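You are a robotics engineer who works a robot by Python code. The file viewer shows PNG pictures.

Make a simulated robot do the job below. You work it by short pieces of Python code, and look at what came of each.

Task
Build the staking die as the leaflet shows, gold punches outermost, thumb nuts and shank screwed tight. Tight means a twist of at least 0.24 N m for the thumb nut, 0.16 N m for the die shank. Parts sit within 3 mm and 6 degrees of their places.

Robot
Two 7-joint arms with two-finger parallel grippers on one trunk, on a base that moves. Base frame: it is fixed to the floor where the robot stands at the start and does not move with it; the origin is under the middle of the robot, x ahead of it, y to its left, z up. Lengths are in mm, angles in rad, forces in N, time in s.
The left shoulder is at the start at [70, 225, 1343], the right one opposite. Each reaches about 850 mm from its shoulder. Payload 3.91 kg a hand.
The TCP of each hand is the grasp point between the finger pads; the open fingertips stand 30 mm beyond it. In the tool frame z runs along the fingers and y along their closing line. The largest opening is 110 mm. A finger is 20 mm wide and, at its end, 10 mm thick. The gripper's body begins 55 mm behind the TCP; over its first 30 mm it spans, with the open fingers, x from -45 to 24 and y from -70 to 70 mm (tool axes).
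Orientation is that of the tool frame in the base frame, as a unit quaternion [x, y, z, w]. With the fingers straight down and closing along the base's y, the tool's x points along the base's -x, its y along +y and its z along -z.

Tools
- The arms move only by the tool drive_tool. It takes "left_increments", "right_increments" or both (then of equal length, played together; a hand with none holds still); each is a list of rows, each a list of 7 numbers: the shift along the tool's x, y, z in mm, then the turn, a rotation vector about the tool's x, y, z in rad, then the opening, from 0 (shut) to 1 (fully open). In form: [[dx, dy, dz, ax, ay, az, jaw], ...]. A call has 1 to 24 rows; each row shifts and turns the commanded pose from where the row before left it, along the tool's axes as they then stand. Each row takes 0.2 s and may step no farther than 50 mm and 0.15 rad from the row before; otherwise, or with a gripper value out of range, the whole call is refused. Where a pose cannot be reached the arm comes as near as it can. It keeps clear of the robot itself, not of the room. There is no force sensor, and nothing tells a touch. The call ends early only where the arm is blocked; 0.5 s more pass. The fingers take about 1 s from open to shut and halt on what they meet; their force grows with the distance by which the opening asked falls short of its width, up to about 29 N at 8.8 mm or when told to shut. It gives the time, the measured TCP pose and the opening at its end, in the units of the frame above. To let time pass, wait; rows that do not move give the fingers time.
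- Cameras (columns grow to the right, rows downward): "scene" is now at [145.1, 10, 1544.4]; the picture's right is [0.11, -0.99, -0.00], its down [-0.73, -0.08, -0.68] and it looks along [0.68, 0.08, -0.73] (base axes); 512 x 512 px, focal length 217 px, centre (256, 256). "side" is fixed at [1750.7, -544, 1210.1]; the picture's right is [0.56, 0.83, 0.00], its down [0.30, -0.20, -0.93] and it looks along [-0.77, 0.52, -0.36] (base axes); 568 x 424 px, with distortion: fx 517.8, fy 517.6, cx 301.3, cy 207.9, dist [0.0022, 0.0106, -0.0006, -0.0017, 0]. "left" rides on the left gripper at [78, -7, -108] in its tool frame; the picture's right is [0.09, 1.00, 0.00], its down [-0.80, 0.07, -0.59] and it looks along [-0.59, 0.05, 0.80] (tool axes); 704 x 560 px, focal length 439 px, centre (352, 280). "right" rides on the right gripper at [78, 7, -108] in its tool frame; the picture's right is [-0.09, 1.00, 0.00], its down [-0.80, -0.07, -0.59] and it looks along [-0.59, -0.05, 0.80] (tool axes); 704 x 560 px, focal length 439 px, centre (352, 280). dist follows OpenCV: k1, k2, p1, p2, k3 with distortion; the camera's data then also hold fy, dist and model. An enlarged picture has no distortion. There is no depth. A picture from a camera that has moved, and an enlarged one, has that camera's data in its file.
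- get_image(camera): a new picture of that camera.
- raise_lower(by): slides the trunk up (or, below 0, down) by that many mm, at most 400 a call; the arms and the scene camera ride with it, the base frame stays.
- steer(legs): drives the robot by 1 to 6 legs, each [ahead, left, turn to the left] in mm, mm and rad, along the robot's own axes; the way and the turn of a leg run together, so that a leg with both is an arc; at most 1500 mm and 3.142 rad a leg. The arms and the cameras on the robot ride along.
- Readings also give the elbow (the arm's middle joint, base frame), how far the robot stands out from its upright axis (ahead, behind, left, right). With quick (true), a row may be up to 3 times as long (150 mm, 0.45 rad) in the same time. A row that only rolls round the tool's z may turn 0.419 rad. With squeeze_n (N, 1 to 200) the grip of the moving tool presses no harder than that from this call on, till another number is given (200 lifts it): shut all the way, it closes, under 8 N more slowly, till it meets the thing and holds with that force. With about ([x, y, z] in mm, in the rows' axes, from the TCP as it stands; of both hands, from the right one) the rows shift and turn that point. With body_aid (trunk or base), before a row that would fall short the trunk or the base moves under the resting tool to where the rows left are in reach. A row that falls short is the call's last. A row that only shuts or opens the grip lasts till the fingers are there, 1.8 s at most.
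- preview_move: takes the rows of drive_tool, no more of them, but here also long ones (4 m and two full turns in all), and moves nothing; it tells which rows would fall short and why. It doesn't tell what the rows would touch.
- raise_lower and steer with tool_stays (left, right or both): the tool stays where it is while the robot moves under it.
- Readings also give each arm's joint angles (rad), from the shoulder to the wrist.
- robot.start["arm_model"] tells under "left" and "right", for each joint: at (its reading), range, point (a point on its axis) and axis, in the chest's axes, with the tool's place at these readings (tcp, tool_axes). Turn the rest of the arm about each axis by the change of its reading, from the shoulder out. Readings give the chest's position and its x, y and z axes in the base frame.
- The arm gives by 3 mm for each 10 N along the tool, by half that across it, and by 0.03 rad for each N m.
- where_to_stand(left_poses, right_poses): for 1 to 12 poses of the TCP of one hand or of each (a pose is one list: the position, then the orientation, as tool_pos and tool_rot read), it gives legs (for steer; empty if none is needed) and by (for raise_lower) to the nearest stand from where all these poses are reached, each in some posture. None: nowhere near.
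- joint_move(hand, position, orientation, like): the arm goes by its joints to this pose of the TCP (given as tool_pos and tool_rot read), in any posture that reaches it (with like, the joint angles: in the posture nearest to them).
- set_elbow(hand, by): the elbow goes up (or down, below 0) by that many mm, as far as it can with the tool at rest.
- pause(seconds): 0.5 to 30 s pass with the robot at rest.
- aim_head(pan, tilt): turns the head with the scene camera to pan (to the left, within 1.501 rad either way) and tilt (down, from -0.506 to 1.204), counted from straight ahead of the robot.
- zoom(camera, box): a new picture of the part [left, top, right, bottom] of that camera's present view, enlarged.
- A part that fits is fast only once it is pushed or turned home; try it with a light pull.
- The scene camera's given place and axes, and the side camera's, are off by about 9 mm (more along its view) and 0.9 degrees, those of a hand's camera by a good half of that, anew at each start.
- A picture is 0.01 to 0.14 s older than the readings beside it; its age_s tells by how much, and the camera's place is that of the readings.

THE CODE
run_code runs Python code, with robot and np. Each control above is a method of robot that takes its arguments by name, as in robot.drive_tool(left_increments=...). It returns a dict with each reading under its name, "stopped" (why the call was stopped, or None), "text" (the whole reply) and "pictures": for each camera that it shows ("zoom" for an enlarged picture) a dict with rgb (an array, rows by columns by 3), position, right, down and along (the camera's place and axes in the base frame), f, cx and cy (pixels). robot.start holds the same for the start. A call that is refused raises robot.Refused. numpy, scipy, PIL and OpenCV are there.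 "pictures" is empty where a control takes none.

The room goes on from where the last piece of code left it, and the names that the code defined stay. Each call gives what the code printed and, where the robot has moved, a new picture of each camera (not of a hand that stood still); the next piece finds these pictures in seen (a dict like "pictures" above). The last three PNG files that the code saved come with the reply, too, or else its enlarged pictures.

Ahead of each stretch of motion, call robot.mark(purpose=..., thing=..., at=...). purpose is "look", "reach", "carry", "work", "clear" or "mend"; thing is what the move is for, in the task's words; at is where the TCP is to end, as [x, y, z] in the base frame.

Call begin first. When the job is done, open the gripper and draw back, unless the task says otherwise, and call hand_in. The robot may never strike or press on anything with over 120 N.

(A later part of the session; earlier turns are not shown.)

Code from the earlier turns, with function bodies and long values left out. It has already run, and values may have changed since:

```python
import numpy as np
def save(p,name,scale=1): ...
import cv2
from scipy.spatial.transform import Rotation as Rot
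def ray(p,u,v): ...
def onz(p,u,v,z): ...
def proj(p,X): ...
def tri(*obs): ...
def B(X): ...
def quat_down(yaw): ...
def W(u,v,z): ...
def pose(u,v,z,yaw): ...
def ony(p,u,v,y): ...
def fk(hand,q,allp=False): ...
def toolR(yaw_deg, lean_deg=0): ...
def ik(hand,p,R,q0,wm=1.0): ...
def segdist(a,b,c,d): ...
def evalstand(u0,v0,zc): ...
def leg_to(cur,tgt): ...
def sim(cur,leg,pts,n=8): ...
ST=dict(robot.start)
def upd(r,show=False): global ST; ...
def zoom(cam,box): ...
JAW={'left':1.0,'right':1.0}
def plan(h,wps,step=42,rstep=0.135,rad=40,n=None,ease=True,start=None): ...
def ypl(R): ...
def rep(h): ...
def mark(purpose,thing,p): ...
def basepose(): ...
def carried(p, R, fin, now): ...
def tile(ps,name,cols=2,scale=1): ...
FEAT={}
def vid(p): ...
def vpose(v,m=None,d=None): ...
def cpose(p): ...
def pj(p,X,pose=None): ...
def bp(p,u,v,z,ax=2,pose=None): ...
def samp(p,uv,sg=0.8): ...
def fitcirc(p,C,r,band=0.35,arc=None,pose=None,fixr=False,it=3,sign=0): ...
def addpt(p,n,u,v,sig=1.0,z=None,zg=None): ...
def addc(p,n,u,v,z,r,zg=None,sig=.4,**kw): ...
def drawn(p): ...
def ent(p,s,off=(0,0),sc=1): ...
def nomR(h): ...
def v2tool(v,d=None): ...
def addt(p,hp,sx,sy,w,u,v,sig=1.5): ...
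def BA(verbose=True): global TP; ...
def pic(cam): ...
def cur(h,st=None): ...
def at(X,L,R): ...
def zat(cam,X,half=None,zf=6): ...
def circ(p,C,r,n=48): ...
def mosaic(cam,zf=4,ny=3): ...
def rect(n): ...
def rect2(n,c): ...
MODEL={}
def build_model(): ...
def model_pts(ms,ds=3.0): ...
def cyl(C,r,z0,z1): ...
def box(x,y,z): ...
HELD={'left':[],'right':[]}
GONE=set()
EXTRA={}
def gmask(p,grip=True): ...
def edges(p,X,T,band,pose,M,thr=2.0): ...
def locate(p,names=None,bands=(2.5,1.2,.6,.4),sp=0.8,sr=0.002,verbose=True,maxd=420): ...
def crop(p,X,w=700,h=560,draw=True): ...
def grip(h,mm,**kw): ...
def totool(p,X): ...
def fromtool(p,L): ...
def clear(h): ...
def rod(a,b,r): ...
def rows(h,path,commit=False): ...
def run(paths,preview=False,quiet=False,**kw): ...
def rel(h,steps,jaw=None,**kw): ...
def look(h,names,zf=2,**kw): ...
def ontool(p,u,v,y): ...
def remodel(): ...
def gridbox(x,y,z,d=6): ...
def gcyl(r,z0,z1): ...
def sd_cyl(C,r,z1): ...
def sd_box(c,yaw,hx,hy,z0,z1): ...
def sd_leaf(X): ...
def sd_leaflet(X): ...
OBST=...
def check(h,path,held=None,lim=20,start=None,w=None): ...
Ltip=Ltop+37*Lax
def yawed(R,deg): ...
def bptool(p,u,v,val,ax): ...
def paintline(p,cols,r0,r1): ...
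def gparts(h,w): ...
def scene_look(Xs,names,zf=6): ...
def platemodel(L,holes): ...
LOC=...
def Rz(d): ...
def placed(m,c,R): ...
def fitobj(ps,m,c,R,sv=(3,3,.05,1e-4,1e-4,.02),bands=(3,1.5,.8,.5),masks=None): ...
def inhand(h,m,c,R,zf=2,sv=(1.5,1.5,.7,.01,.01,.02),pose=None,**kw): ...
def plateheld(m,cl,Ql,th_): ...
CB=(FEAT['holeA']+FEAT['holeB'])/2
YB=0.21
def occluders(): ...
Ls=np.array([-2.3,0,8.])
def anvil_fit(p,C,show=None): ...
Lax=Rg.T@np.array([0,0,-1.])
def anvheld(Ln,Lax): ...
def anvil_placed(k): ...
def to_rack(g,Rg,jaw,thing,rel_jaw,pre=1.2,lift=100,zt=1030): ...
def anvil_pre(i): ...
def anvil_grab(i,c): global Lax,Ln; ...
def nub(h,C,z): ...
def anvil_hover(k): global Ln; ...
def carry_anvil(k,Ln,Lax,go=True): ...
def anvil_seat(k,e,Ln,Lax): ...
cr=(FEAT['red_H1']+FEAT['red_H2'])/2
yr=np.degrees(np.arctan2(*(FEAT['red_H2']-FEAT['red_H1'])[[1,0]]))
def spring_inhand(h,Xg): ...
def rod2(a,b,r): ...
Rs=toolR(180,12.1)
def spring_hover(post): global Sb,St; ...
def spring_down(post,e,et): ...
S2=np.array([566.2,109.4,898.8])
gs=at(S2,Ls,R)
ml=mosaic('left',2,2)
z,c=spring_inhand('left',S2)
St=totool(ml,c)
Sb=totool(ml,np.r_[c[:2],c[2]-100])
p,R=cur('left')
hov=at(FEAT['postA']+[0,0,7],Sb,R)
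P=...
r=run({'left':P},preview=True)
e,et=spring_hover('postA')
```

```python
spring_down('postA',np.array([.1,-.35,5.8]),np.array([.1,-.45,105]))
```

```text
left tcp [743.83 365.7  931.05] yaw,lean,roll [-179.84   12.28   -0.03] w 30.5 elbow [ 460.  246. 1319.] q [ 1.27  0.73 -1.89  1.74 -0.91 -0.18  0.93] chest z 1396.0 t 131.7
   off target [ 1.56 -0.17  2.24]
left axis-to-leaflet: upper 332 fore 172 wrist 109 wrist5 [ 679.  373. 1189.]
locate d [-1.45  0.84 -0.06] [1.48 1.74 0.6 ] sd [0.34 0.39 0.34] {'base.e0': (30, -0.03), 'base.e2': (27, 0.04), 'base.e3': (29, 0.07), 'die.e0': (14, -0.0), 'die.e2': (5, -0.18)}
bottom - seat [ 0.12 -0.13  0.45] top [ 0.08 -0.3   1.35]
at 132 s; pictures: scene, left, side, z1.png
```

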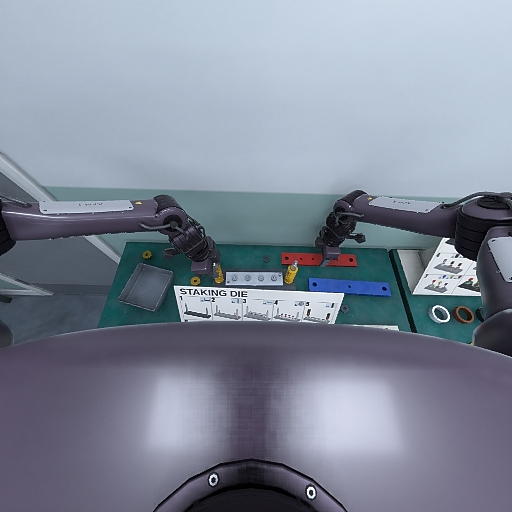

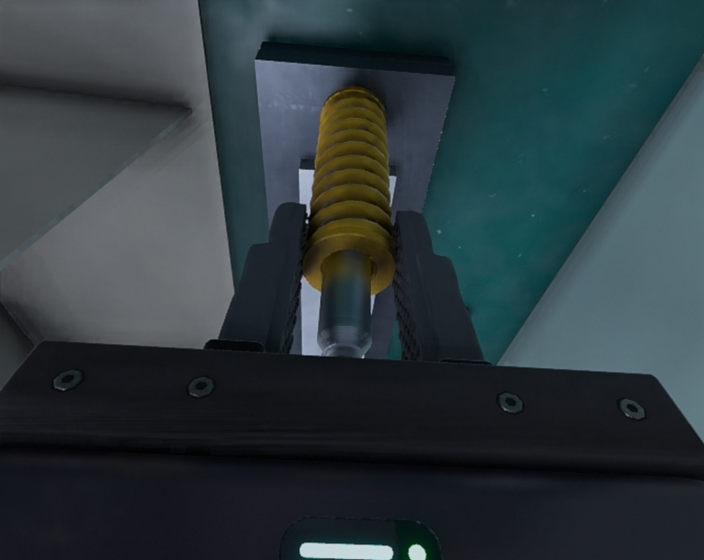

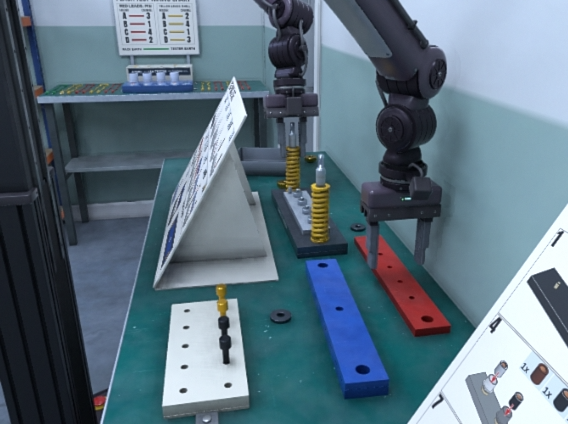

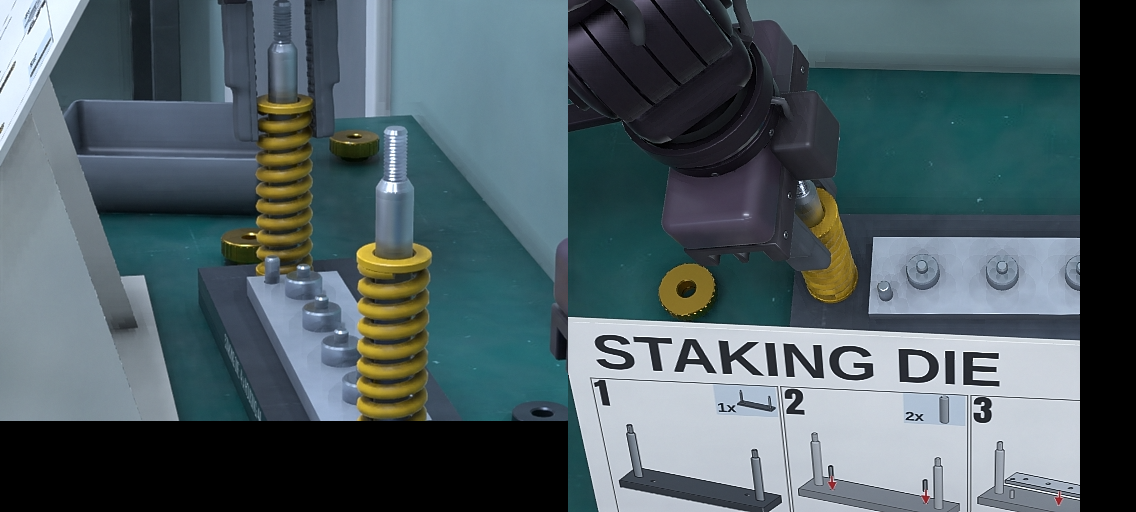

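```python
mark('clear','spring',(645,367,1085));grip('left',50);HELD['left']=[]
OBST['sprA']=sd_cyl(FEAT['postA'],16,921);EXTRA['sprA']=cyl(FEAT['postA'],17,821,921)
p,R=cur('left');P=plan('left',[(p+[0,0,90],R),((645,367,1085),Rs,50)],rad=30,step=42);check('left',P);run({'left':P})
m=look('right',['red','blue','base'],bands=(3.5,2,1,.5,.4))
z=zat('scene',cr,zf=5);z['_dr']=[pj(z,model_pts({'r':MODEL['red'],'b':MODEL['blue']},8)[0])];save(drawn(z),'z1.png')
```

```text
left width 50.5 t 132.7
6 rows; near: fing-sprA 9.0@0, fing-postA 16.9@0, body-postA 17.5@0
left tcp [ 645.45  366.61 1085.71] yaw,lean,roll [-179.84   11.96    0.07] w 50.5 elbow [ 383.  170. 1393.] q [ 1.55  1.13 -1.73  2.03 -1.25  0.04  0.89] chest z 1398.2 t 134.4
   off target [ 0.45 -0.39  0.71]
locate d [ 0.24 -0.02 -0.61] [-0.72 -0.07  1.55] sd [0.28 0.26 0.23] {'blue.c1': (24, -0.12), 'blue.e0': (11, 0.04), 'blue.e2': (32, 0.3), 'red.c1': (24, -0.02), 'red.c2': (24, -0.03), 'red.e0': (38, -0.03), 'red.e2': (39, -0.05)}
  located tcp [1132.41  459.31  859.54] [-0.93 -0.04  0.05]
at 134 s; pictures: scene, left, side, z1.png
```

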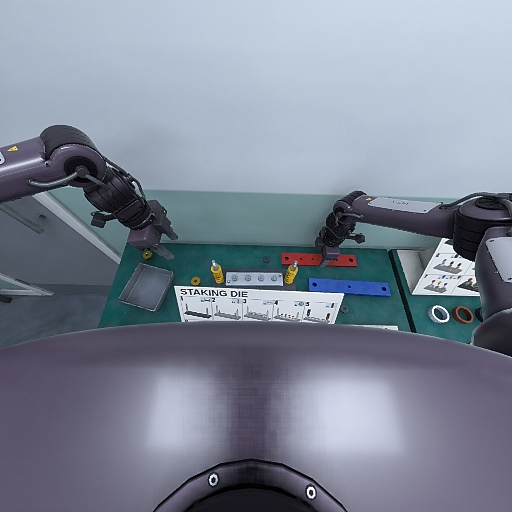

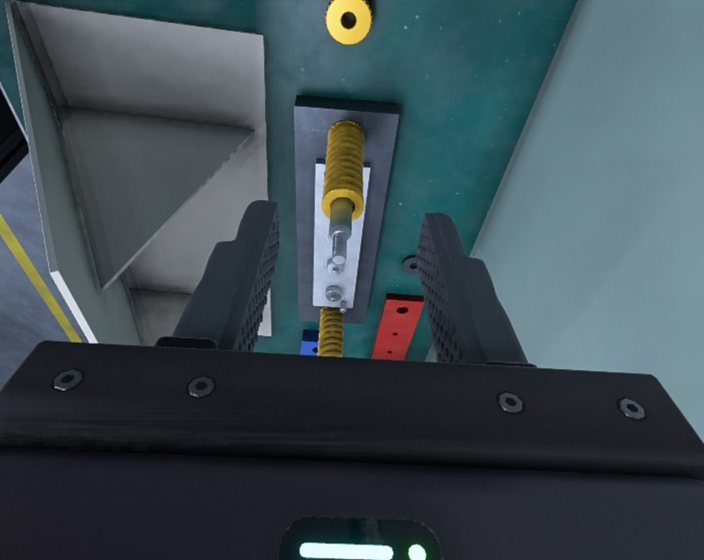

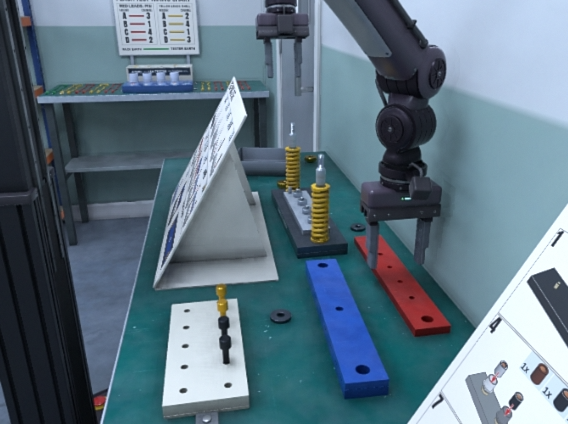

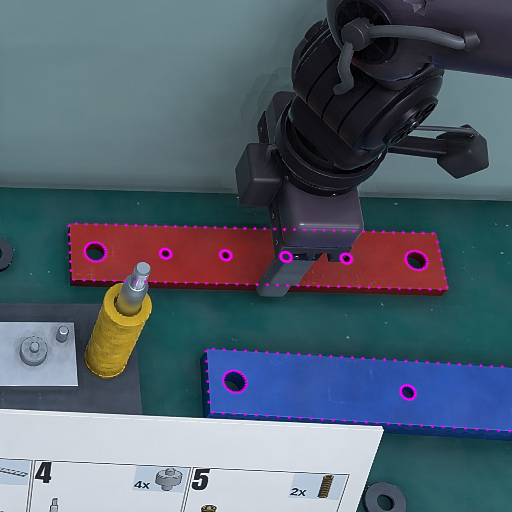

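```python
p,R=cur('right');g=np.r_[cr[:2],831.6];Rr=toolR(yr)
mark('reach','red plate',g);run({'right':plan('right',[(g,Rr)],step=14)})
m=look('right',['red','blue']);t,R=cur('right');print(t-g)
assert np.abs(t-g).max()<1.6
grip('right',0)
cl,Ql,mp=inhand('right',LOC['red'],(0,0,20.3),np.diag([1,-1,-1.]));save(drawn(mp)[:720],'z1.png',.7)
```

```text
right tcp [1131.77  459.5   833.61] yaw,lean,roll [-0.99  0.01  0.01] w 65.6 elbow [1234.  264. 1289.] q [ 1.18  0.53 -2.01  1.04 -0.85 -0.    0.6 ] chest z 1398.3 t 135.2
   off target [-0.1   0.31  2.01]
locate d [-0.05 -0.8  -1.93] [0.27 0.17 1.56] sd [0.24 0.23 0.15] {'blue.c1': (6, 0.02), 'blue.e2': (27, 0.05), 'red.c1': (24, -0.01), 'red.c2': (24, -0.02), 'red.e0': (32, 0.04), 'red.e2': (33, -0.02)}
  located tcp [1131.72  458.7   831.68] [-0.9   0.02 -0.01]
[-0.14 -0.49  0.08]
right width 49.8 t 136.3
   right {'c1': (24, -0.02), 'c2': (24, -0.03), 'e0': (20, 0.03), 'e2': (24, 0.01)}
fit [1131.87  458.72  812.14] rot xyz deg [ 0.13 -0.06 -1.27] sd [0.13 0.05 0.21] [0.5  0.23 0.08]
in hand [ 0.33 -0.02 20.89] rot [ 0.01 -0.08  0.18]
at 136 s; pictures: scene, right, side, z1.png
```

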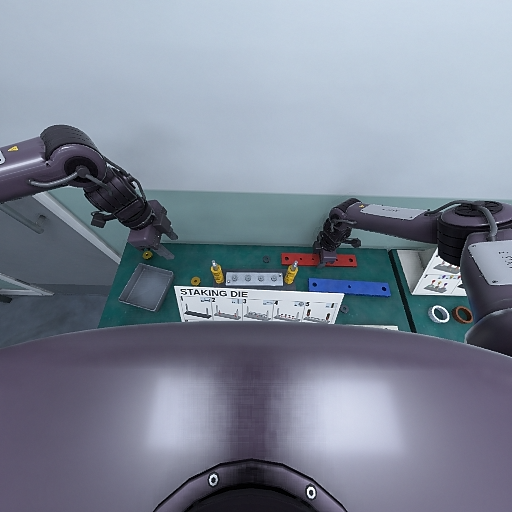

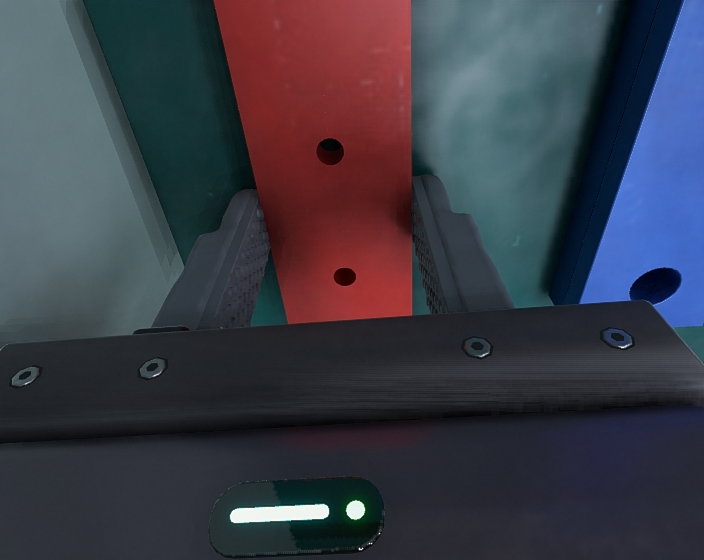

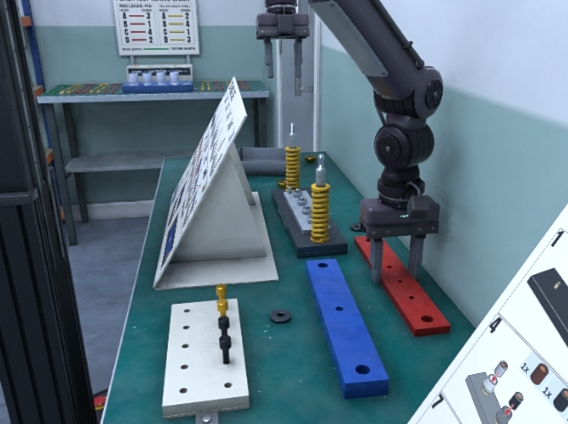

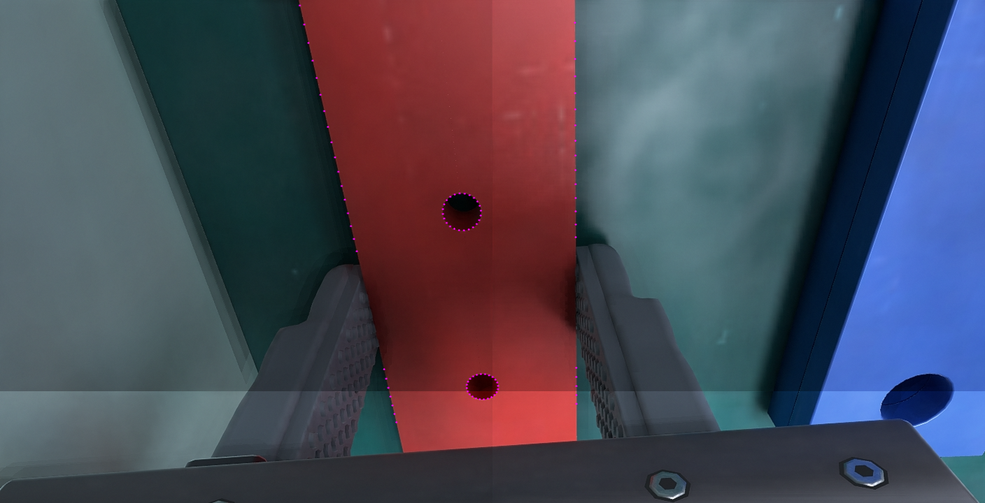

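```python
HELD['right']=[plateheld(LOC['red'],cl,Ql,11.7)];del OBST['red'];del MODEL['red']
Qt=Rz(YB);Rr=Qt@np.diag([1,-1,-1.])@Rot.from_rotvec([0,0,-np.radians(.1)]).as_matrix();hov=at(np.r_[CB[:2],975.4+7+11.7],cl,Rr);print(hov,ypl(Rr))
p,R=cur('right')
P=plan('right',[(p+[0,-3,50],R),((1110,448,1005),Rr),((990,420,1035),Rr),(hov+[6,4,20],Rr),(hov,Rr)],rad=[20,50,50,10],step=36)
check('right',P,HELD['right'][0]);r=run({'right':P},preview=True);assert 'every row is in reach' in r['text']
mark('carry','red plate',hov-[0,0,61]);run({'right':P});clear('right')
def plate_hover(name,thk):
    global cl,Ql
    cl,Ql,mp=inhand('right',LOC[name],cl,Ql);locate(mp,['base','die'],bands=(3.5,2,1,.5,.4))
    t,R=cur('right');c1_,Q1=t+R@cl,R@Ql;print('hand cam: centre',c1_-CB,'rot',np.degrees(Rot.from_matrix(Q1).as_euler('xyz')))
    za=zat('scene',c1_,zf=4);zb=zat('side',c1_,zf=4);zl=zat('left',FEAT['postA'],zf=4)
    EXTRA['tmp2']=t+np.vstack([box((-45,24),(-56,56),(-305,-55))])@R.T;EXTRA['tmp3']=t+box((-12,12),(-40,40),(-55,30))@R.T
    keep={k:EXTRA.pop(k) for k in list(EXTRA) if not k.startswith('tmp')}
    EXTRA['tmp']=t+HELD['right'][0]@R.T;locate(za,['base','die']+(['blue'] if 'blue' in MODEL else []),maxd=2000,bands=(2,1,.7));del EXTRA['tmp'];za['_dr']=[]
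    global occluders
    oc=occluders;occluders=lambda:list(EXTRA.values())
    c2,Q2=fitobj([za,zb],LOC[name],c1_,Q1,sv=(2,2,1.5,.005,.005,.01));occluders=oc;print('scene+side: centre',c2-CB)
    del EXTRA['tmp2'],EXTRA['tmp3'];EXTRA.update(keep)
    tile([drawn(za),drawn(zb),zl],'z1.png',cols=3);return c1_,Q1,c2,Q2
c1_,Q1,c2,Q2=plate_hover('red',11.7)
```

```text
[ 875.4   366.94 1014.99] [0.31 0.   0.  ]
13 rows; near: held-postB 6.7@12, held-postA 7.1@12, held-table 7.2@0, fing-table 9.9@0, body-wall 14.1@0
13 rows: every row is in reach
right tcp [ 875.61  366.77 1014.37] yaw,lean,roll [ 0.3   0.19 -0.07] w 49.8 elbow [1143.  313. 1377.] q [ 1.53  0.22 -1.91  1.66 -1.22 -0.07  1.43] chest z 1397.7 t 139.5
   off target [ 0.21 -0.17 -0.62]
right axis-to-leaflet: upper 323 fore 249 wrist 144 wrist5 [ 880.  367. 1281.]
   right {'c1': (6, 0.01), 'c2': (17, -0.06), 'e0': (20, -0.03), 'e2': (24, 0.0)}
fit [875.94 366.78 993.67] rot xyz deg [-0.02  0.02  0.02] sd [0.14 0.05 0.25] [0.51 0.27 0.08]
in hand [ 0.39  0.02 20.7 ] rot [-0.09  0.18  0.28]
locate d [-0.    0.22 -0.02] [ 0.42  0.   -0.01] sd [0.8  0.51 0.8 ] {'base.e0': (28, 0.03)}
hand cam: centre [  0.2    0.04 172.71] rot [0.01 0.02 0.02]
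locate d [-0.13 -0.02  0.12] [0.11 0.49 0.3 ] sd [0.72 0.7  0.6 ] {'base.e0': (53, 1.11), 'base.e1': (22, -0.35), 'base.e2': (43, -1.87), 'base.e3': (19, 0.07), 'blue.c1': (24, 0.21), 'blue.e0': (9, 0.0), 'blue.e2': (10, 0.0), 'blue.e3': (16, -0.17), 'die.e0': (68, -0.01), 'die.e1': (16, -0.01), 'die.e2': (63, -0.07), 'die.e3': (16, 0.01)}
   scene {'c0': (24, 0.36), 'c3': (24, 0.33), 'c4': (24, 0.26), 'c5': (24, 0.29), 'e0': (90, -0.08), 'e1': (16, -0.08), 'e2': (67, -0.03), 'e3': (16, -0.06)}
   side {'c3': (24, 0.15), 'c5': (24, 0.18), 'e0': (47, 0.0), 'e1': (16, -0.01), 'e2': (33, 0.0)}
fit [876.73 367.28 993.24] rot xyz deg [-0.02  0.28  0.23] sd [0.16 0.16 0.13] [0.19 0.05 0.08]
scene+side: centre [  1.     0.31 172.3 ]
at 140 s; pictures: scene, right, side
```

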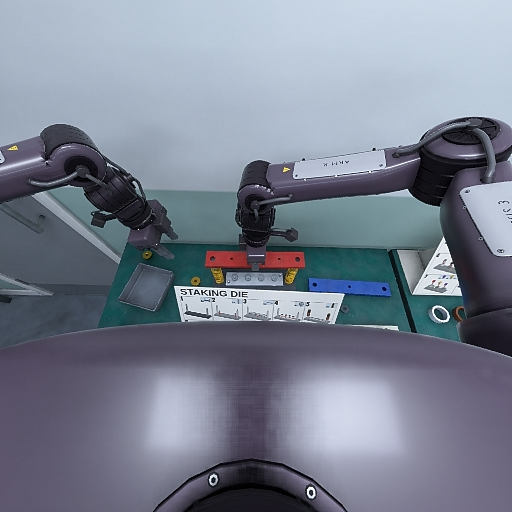

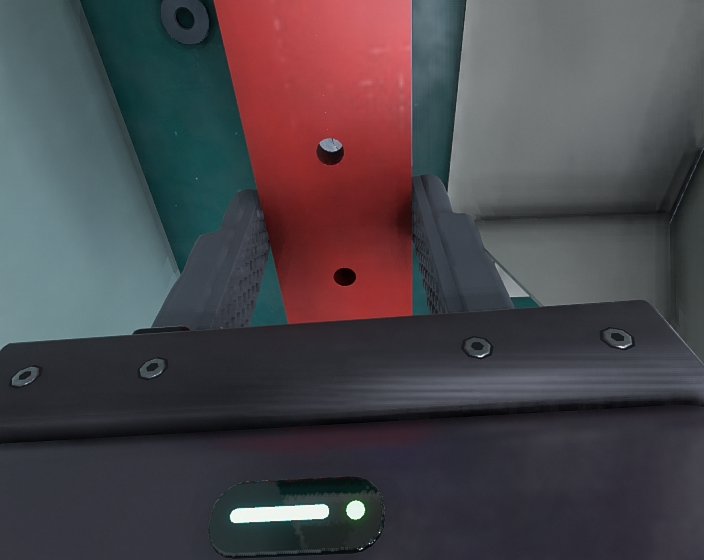

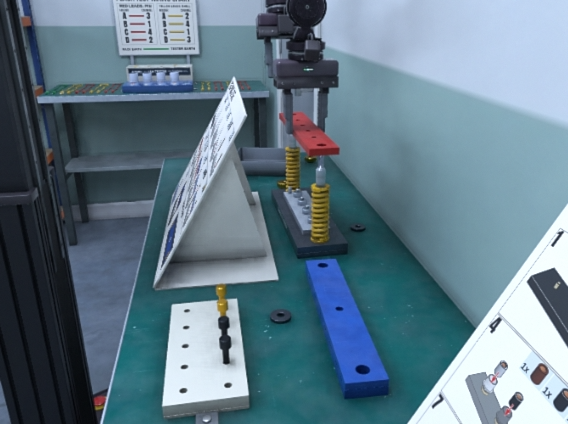

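View /workdir/runs/start0/z1.png

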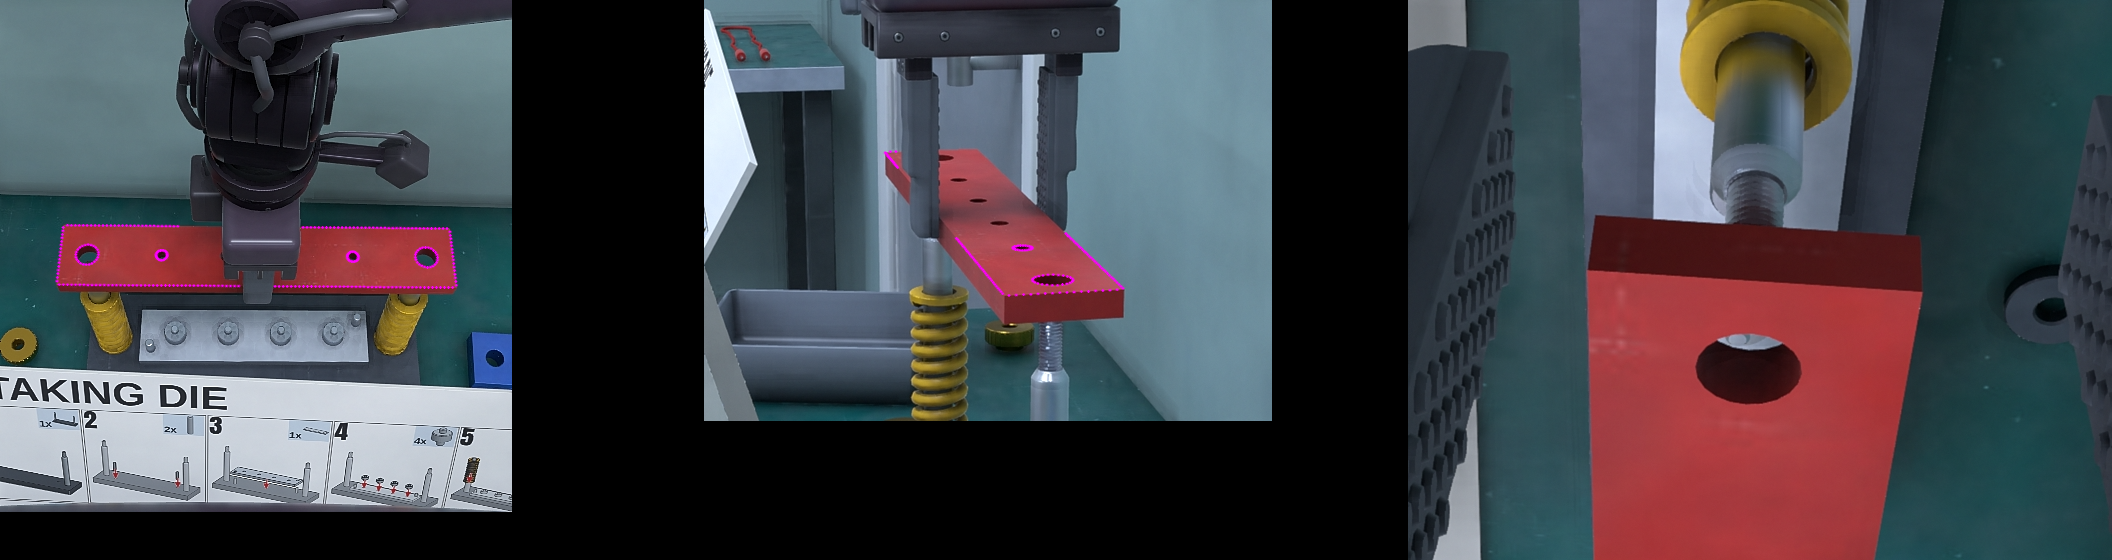

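```python
t,R=cur('right');R2=Rot.from_rotvec([0,np.radians(-.22),0]).as_matrix()@R;c=(-.9,-.2)
run({'right':[(t+[*c,dz],R2,0) for dz in (-3,-10,-18,-24)]})
def plate_on_posts(ztop):
    zl=zat('left',np.r_[FEAT['postA'][:2],ztop],zf=6);zb=zat('side',np.r_[FEAT['postB'][:2],ztop],zf=6);za=zat('scene',np.r_[CB[:2],ztop],zf=5)
    out={}
    for p,n in ((zl,'postA'),(zb,'postB'),(za,'postA'),(za,'postB')):
        H,r,e=fitcirc(p,np.r_[FEAT[n][:2],ztop],8.4,band=.2,fixr=p['cam']!='left');T,r2,e2=fitcirc(p,FEAT[n],4.0,band=.35)
        print(p['cam'],n,'hole - post',(H-T)[:2],'r',round(r,2),round(r2,2),'e',round(e,2),round(e2,2))
    k=lambda p,n,s:cv2.resize(crop(p,np.r_[FEAT[n][:2],ztop],s,s),(450,450),interpolation=cv2.INTER_CUBIC)
    tile([k(zl,'postA',400),k(zb,'postB',200),k(za,'postA',80),k(za,'postB',80)],'z1.png',cols=4)
plate_on_posts(c2[2]-24)
```

```text
right tcp [874.54 368.15 990.4 ] yaw,lean,roll [ 0.4   0.22 -0.  ] w 49.8 elbow [1141.  314. 1367.] q [ 1.49  0.2  -1.94  1.61 -1.18 -0.1   1.4 ] chest z 1398.1 t 140.7
   off target [-0.17  1.37  0.05]
left postA hole - post [0.75 0.85] r 8.33 5.0 e 0.02 0.11
side postB hole - post [ 2.79 -0.16] r 8.4 4.15 e 0.16 0.14
scene postA hole - post [-0.69  0.68] r 8.4 4.04 e 0.18 0.11
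scene postB hole - post [-1.3   0.14] r 8.4 4.12 e 0.2 0.11
at 141 s; pictures: scene, right, side, z1.png
```

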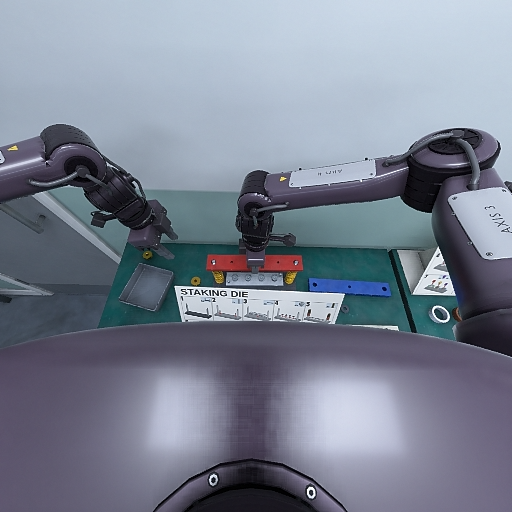

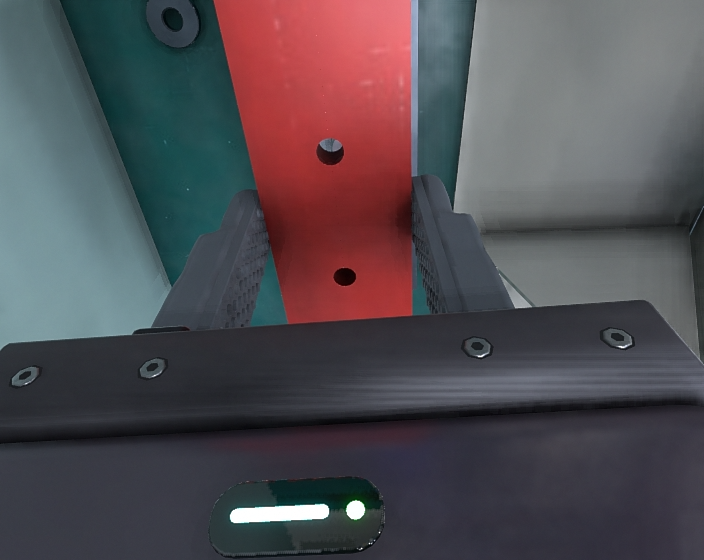

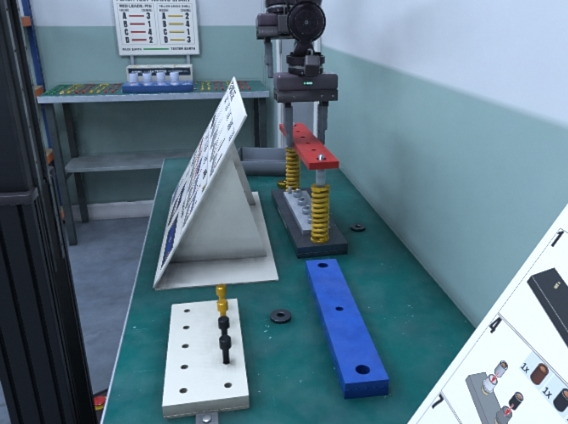

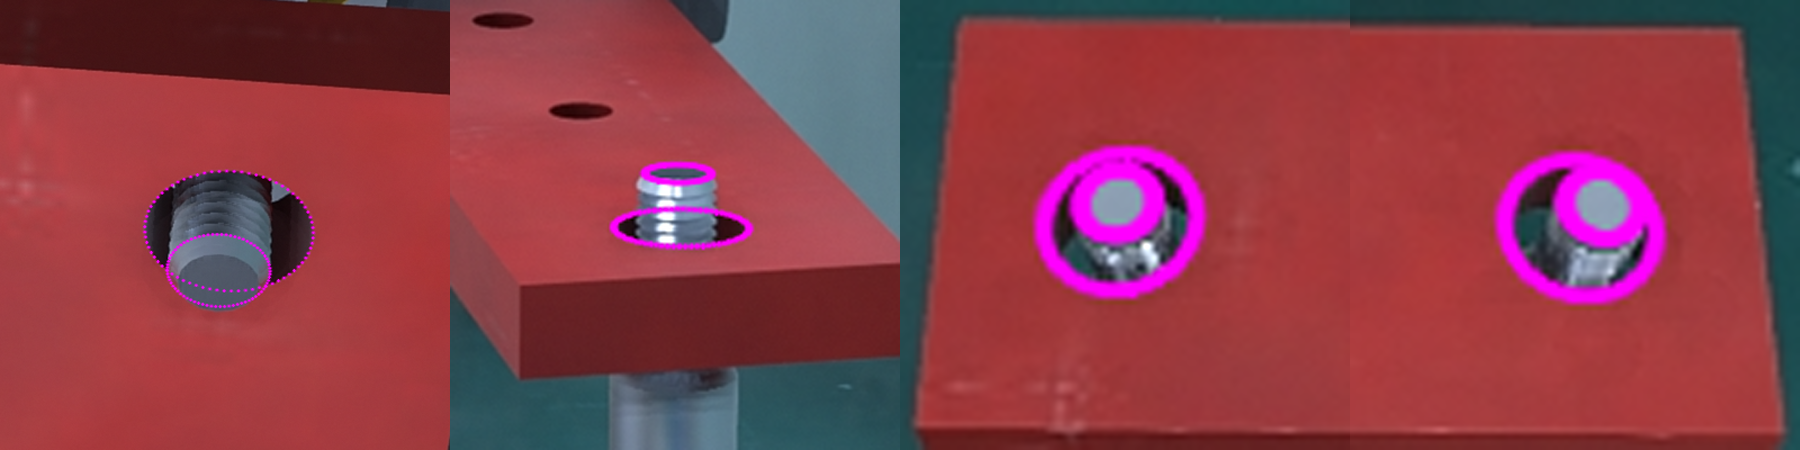

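```python
c=(0.9,-0.7)
rel('right',[(*c,-z) for z in (2,6,11,18,26,33,38.5)])
cl2,Ql2,mp=inhand('right',LOC['red'],cl,Ql)
zb=zat('side',np.r_[CB[:2],925],zf=4);zl=zat('left',np.r_[FEAT['postA'][:2],925],zf=4)
oc=occluders;occluders=lambda:[cyl(FEAT[n],9,935,976) for n in ('postA','postB')]
cR,QR=fitobj([zb],LOC['red'],np.r_[CB[:2],932.6],Rz(YB),sv=(.3,.3,3,.002,.01,.002));occluders=oc
tile([drawn(zb),zl],'z1.png')
```

```text
right tcp [875.45 367.05 954.94] yaw,lean,roll [ 0.33  0.1  -0.08] w 49.8 elbow [1130.  315. 1348.] q [ 1.43  0.17 -2.    1.54 -1.11 -0.13  1.36] chest z 1397.0 t 142.6
   off target [ 0.01 -0.4   3.04]
   right {'c1': (16, 0.01), 'c2': (16, -0.03), 'e0': (20, 0.01), 'e2': (24, 0.01)}
fit [875.75 367.1  934.18] rot xyz deg [-0.    0.04  0.15] sd [0.13 0.05 0.22] [0.49 0.24 0.08]
in hand [ 0.34 -0.02 20.76] rot [-0.09  0.05  0.18]
   side {'c0': (24, 0.17), 'c1': (24, 0.21), 'c2': (24, 0.12), 'c3': (19, 0.13), 'c4': (7, 0.12), 'c5': (13, 0.03), 'e0': (82, -0.03), 'e1': (16, -0.03), 'e2': (70, -0.04), 'e3': (7, 0.02)}
fit [875.75 367.03 933.27] rot xyz deg [ 0.01 -0.04  0.29] sd [0.29 0.14 0.12] [0.11 0.04 0.07]
at 143 s; pictures: scene, right, side, z1.png
```

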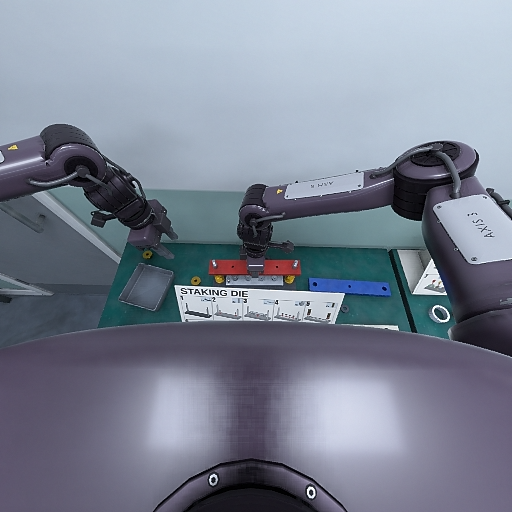

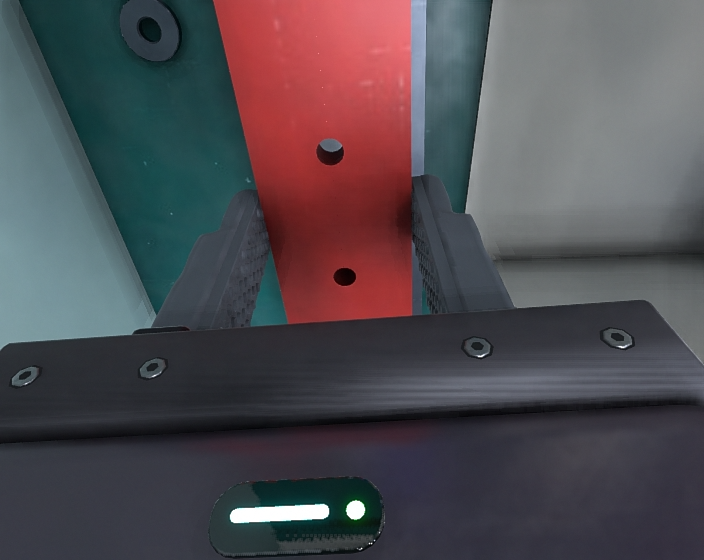

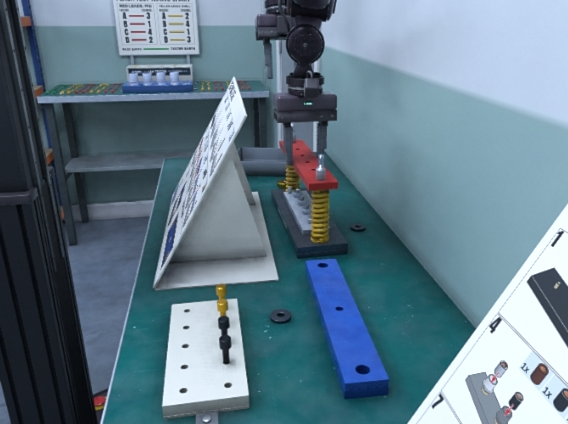

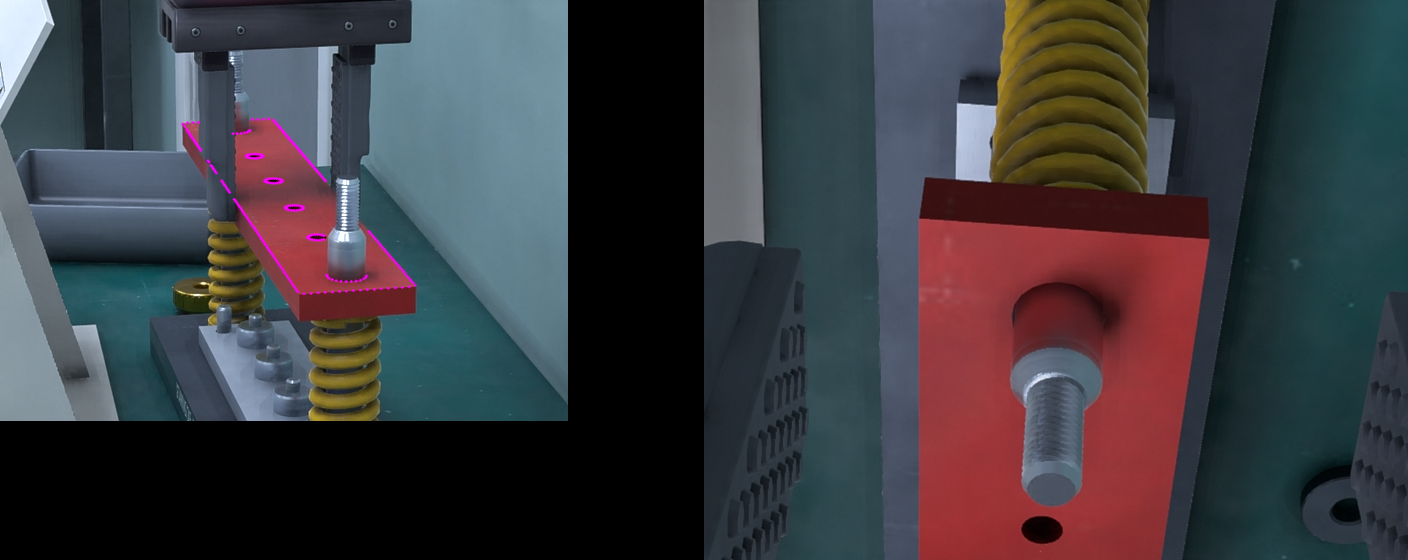

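```python
HELD['right']=[];CR=np.r_[CB[:2],933.2];QR=Rz(.27);MODEL['red']=placed(LOC['red'],CR,QR);RH=[c for c,r in MODEL['red']['circ'][:4]];OBST['red']=sd_box(CR,.27,148,25,921,933.3)
EXTRA['red']=CR+box((-148,148),(-25,25),(-12,0))@QR.T
_gm=gmask
def to_rack2(g,Rg,jaw,thing,rel_jaw,zt=1026):
    mark('clear',thing[0],np.r_[cur('right')[0][:2],zt]);grip('right',rel_jaw);p,R=cur('right')
    P=plan('right',[(np.r_[p[:2],zt+12],R),((1075,370,zt),Rg,jaw),((max(g[0]-40,1190),285,990),Rg),(g+[0,0,55],Rg),(g,Rg,jaw)],rad=[35,60,60,25],step=46)
    check('right',P,lim=14);mark('reach',thing[1],g);run({'right':P})
def head(h,C,z,r0=6.0):
    p=zat(h,np.r_[C[:2],z-10],zf=6);best=None
    for dx in (-1.2,0,1.2):
        for dy in (-1.2,0,1.2):
            p['_dr']=[];c,r,e=fitcirc(p,np.r_[C[0]+dx,C[1]+dy,z],r0,band=.18,fixr=True)
            if best is None or e<best[1]: best=(c,e,p['_dr'])
    c,e,p['_dr']=best;print('head',c,round(e,3),'in tool',totool(p,c));return p,c
Rp=toolR(0)
to_rack2(np.r_[FEAT['pun1'][:2],890.],Rp,30,('red plate','gold punch'),62)
m=look('right',['rack','blue'],bands=(3.5,2,1,.5,.4));z,c=head('right',FEAT['pun1'],851.8);print(fitcirc(z,c,6,band=.1),FEAT['pun1'])
cm=fitcirc(z,np.r_[c[:2],817.3],4.2,band=.2,arc=(-80,80),fixr=True)[0];print(cm)
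za=zat('scene',CR,zf=5)
tile([drawn(z),za],'z1.png')
```

```text
right width 61.5 t 143.4
14 rows; near: fing-red 5.4@0, fing-pun1 11.7@13
right tcp [1186.85  186.41  891.42] yaw,lean,roll [-0.42  0.06 -0.25] w 30.1 elbow [1383.   90. 1351.] q [ 1.2   1.35 -2.2   2.09 -0.66 -0.51  0.52] chest z 1393.4 t 147.3
   off target [ 0.53 -0.54  1.42]
locate d [-0.79  0.11 -0.52] [-1.02  0.39  0.63] sd [0.3  0.22 0.17] {'blue.e0': (36, 0.01), 'blue.e2': (5, -0.02), 'rack.c4': (15, -0.16), 'rack.c5': (23, -0.19), 'rack.e0': (25, -0.0), 'rack.e2': (27, -0.0), 'rack.e3': (13, 0.02)}
  located tcp [1186.06  186.52  890.9 ] [-0.38  0.09 -0.19]
head [1185.6   186.73  851.8 ] 0.022 in tool [-0.41 -0.07 39.1 ]
(array([1185.57,  186.73,  851.8 ]), np.float64(5.9685346529353405), np.float64(0.0097535012684884)) [1186.32  186.95  851.78]
[1185.65  186.63  817.3 ]
at 147 s; pictures: scene, right, side, z1.png
```

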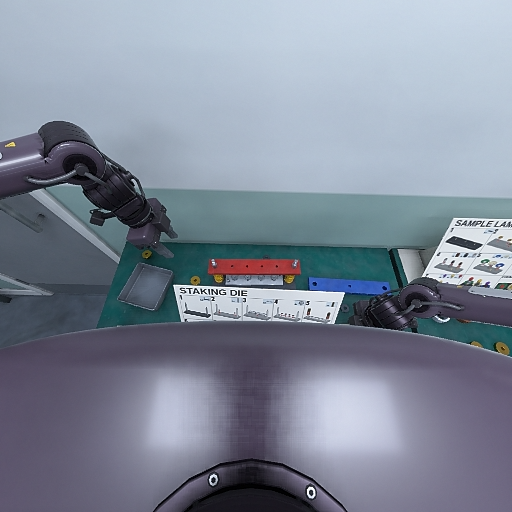

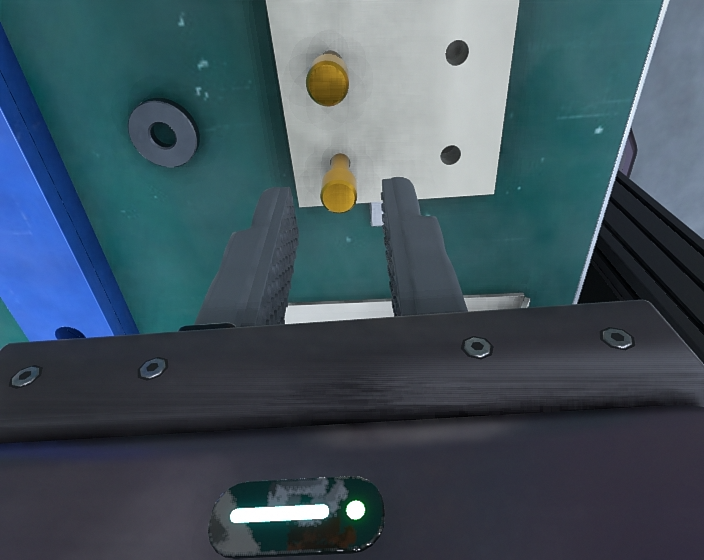

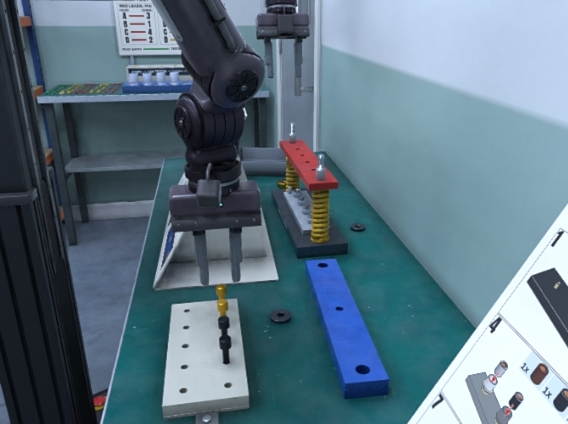

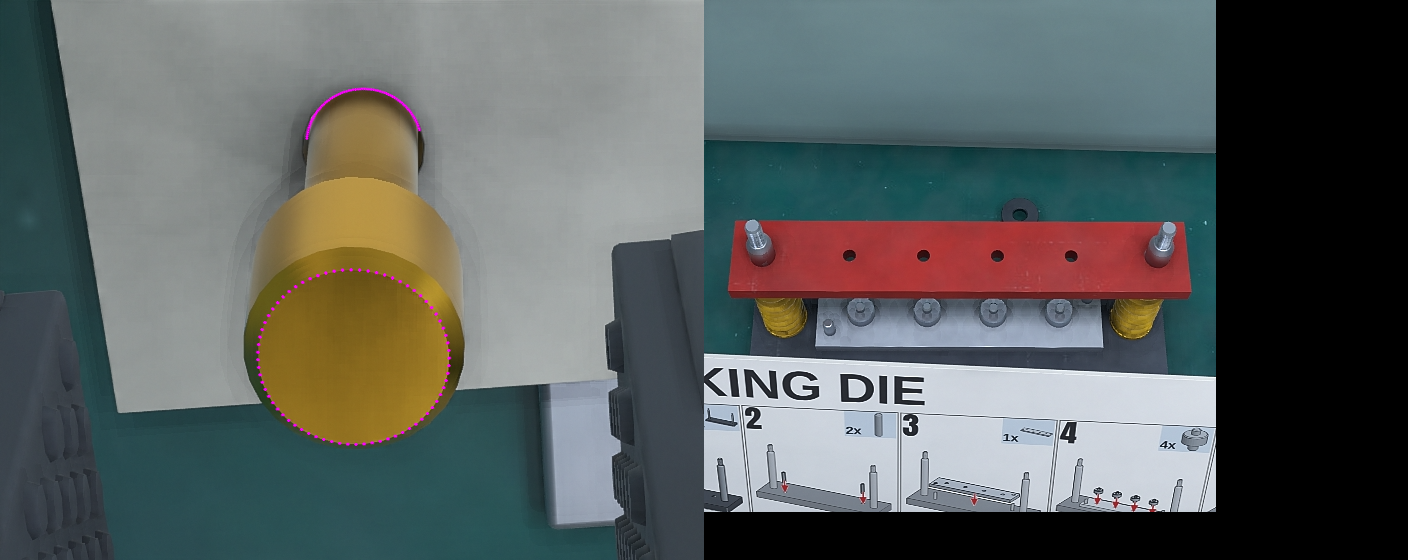

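```python
hb=bp(z,358,178,c[0]+7,0);print('head underside z',hb);HH=851.8-hb[2];print(HH)
assert 10<HH<13
def punch_grab(i,c):
    global Lh,Lax
    p,R=cur('right');g=np.r_[c[:2],851.8-HH+1.8+30];j=JAW['right'];mark('reach',pname(i),g)
    run({'right':[(g+[0,0,9],R,j),(g+[0,0,2],R,j),(g,R,j),(g,R,0)]},quiet=True);print('width',ST['right_gripper_width'])
    GONE.add('pun%d'%i);HELD['right']=[rod([0,0,18],[0,0,68],8)]
    m=look('right',['rack','blue']);z,c=head('right',g,851.8);Lh=totool(z,c)
    z2=zat('right',np.r_[c[:2],817.3]);cm=fitcirc(z2,np.r_[c[:2],817.3],4.2,band=.2,arc=(-70,70),fixr=True)[0];print('hole',cm,'lean',cm-c)
    Lax=cur('right')[1].T@np.array([0,0,-1.]);tile([drawn(z),drawn(z2)],'z2.png',scale=.6)
    assert 11<ST['right_gripper_width']<14.5 and np.abs(Lh[:2]).max()<2.5
    del OBST['pun%d'%i];MODEL['rack']['circ'].append((np.r_[cm[:2],817.33],4.1))
def pname(i): return 'gold punch' if i<3 else 'black punch'
PL_=49.
def punch_carry(i,k):
    HELD['right']=[rod(Lh,Lh+HH*Lax,7.3),rod(Lh,Lh+PL_*Lax,4.3)]
    p,R=cur('right');hov=at(RH[k]+[0,0,6],Lh+PL_*Lax,R)
    P=plan('right',[(p+[0,0,75],R),((max(p[0]-40,1180),300,1025),R),((1080,368,1066),R),((hov[0]+(0 if k==3 else 25),367,1070 if k>1 else 1060),R),(hov+[0,0,15],R),(hov,R)],rad=[22,70,50,30,6],step=46)
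    check('right',P,np.vstack(HELD['right']),w=13,lim=16)
    mark('carry',pname(i),hov-[0,0,6+PL_-HH]);run({'right':P})
def punch_hover(k):
    global Lh,Ltip
    keep=EXTRA.copy();EXTRA.clear();EXTRA.update({n:v for n,v in keep.items() if n.startswith('punD')})
    m=look('right',['red'],bands=(3.5,2,1,.5,.4));EXTRA.update(keep)
    X=fromtool(m,Lh);z,c=head('right',X,X[2]);print('slip',totool(m,c)-Lh);Lh=totool(m,c);Ltip=Lh+PL_*Lax
    e=fromtool(m,Ltip)-RH[k];print('tip - hole',e)
    z=zat('right',fromtool(m,Ltip),zf=6);z['_dr']=[pj(z,fromtool(m,rod(Lh,Lh+Lax*(PL_-1.5),4)[16:]))];circ(z,RH[k],4.2)
    zb=zat('side',RH[k]+[0,0,15],zf=6);circ(zb,fromtool(m,Ltip),2.5,12);circ(zb,RH[k],4.2,12)
    zl=zat('left',RH[k]+[0,0,8],zf=6)
    tile([crop(z,fromtool(m,Ltip),450,450),cv2.resize(crop(zb,RH[k]+[0,0,12],150,150),(450,450),interpolation=cv2.INTER_CUBIC),crop(zl,RH[k]+[0,0,8],450,450)],'z1.png',cols=3);return e
punch_grab(1,c);punch_carry(1,0);e=punch_hover(0)
```

```text
head underside z [1192.6   185.88  840.21]
11.589458913236058
width 12.3
locate d [-0.56  0.42  0.83] [0.46 0.88 0.34] sd [0.29 0.22 0.17] {'blue.e0': (23, -0.0), 'rack.c4': (14, -0.13), 'rack.c5': (20, -0.2), 'rack.e0': (25, -0.01), 'rack.e2': (21, 0.02), 'rack.e3': (12, 0.01)}
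  located tcp [1185.73  186.56  872.18] [-0.36  0.15 -0.1 ]
head [1185.64  186.64  851.8 ] 0.031 in tool [-0.03 -0.04 20.38]
hole [1185.63  186.65  817.3 ] lean [ -0.01   0.01 -34.5 ]
15 rows; near: held-rack -6.1@0, held-red 5.9@14, held-table 11.5@0
right tcp [ 802.87  366.17 1008.78] yaw,lean,roll [-0.28  0.13 -0.05] w 12.3 elbow [1068.  318. 1390.] q [ 1.57 -0.04 -1.98  1.48 -1.16  0.04  1.52] chest z 1394.3 t 153.0
   off target [-0.95 -0.37  0.2 ]
locate d [ 0.53  0.79 -0.76] [ 0.79 -1.19 -0.94] sd [0.29 0.35 0.29] {'red.c0': (13, -0.01), 'red.c1': (24, -0.05), 'red.e0': (25, -0.01), 'red.e2': (23, -0.01)}
  located tcp [ 803.4   366.97 1008.03] [-0.33  0.06 -0.09]
head [803.54 367.18 987.65] 0.054 in tool [ 0.16 -0.18 20.38]
slip [ 0.19 -0.13  0.  ]
tip - hole [-0.12  0.54  5.45]
at 153 s; pictures: scene, right, side, z2.png, z1.png
```

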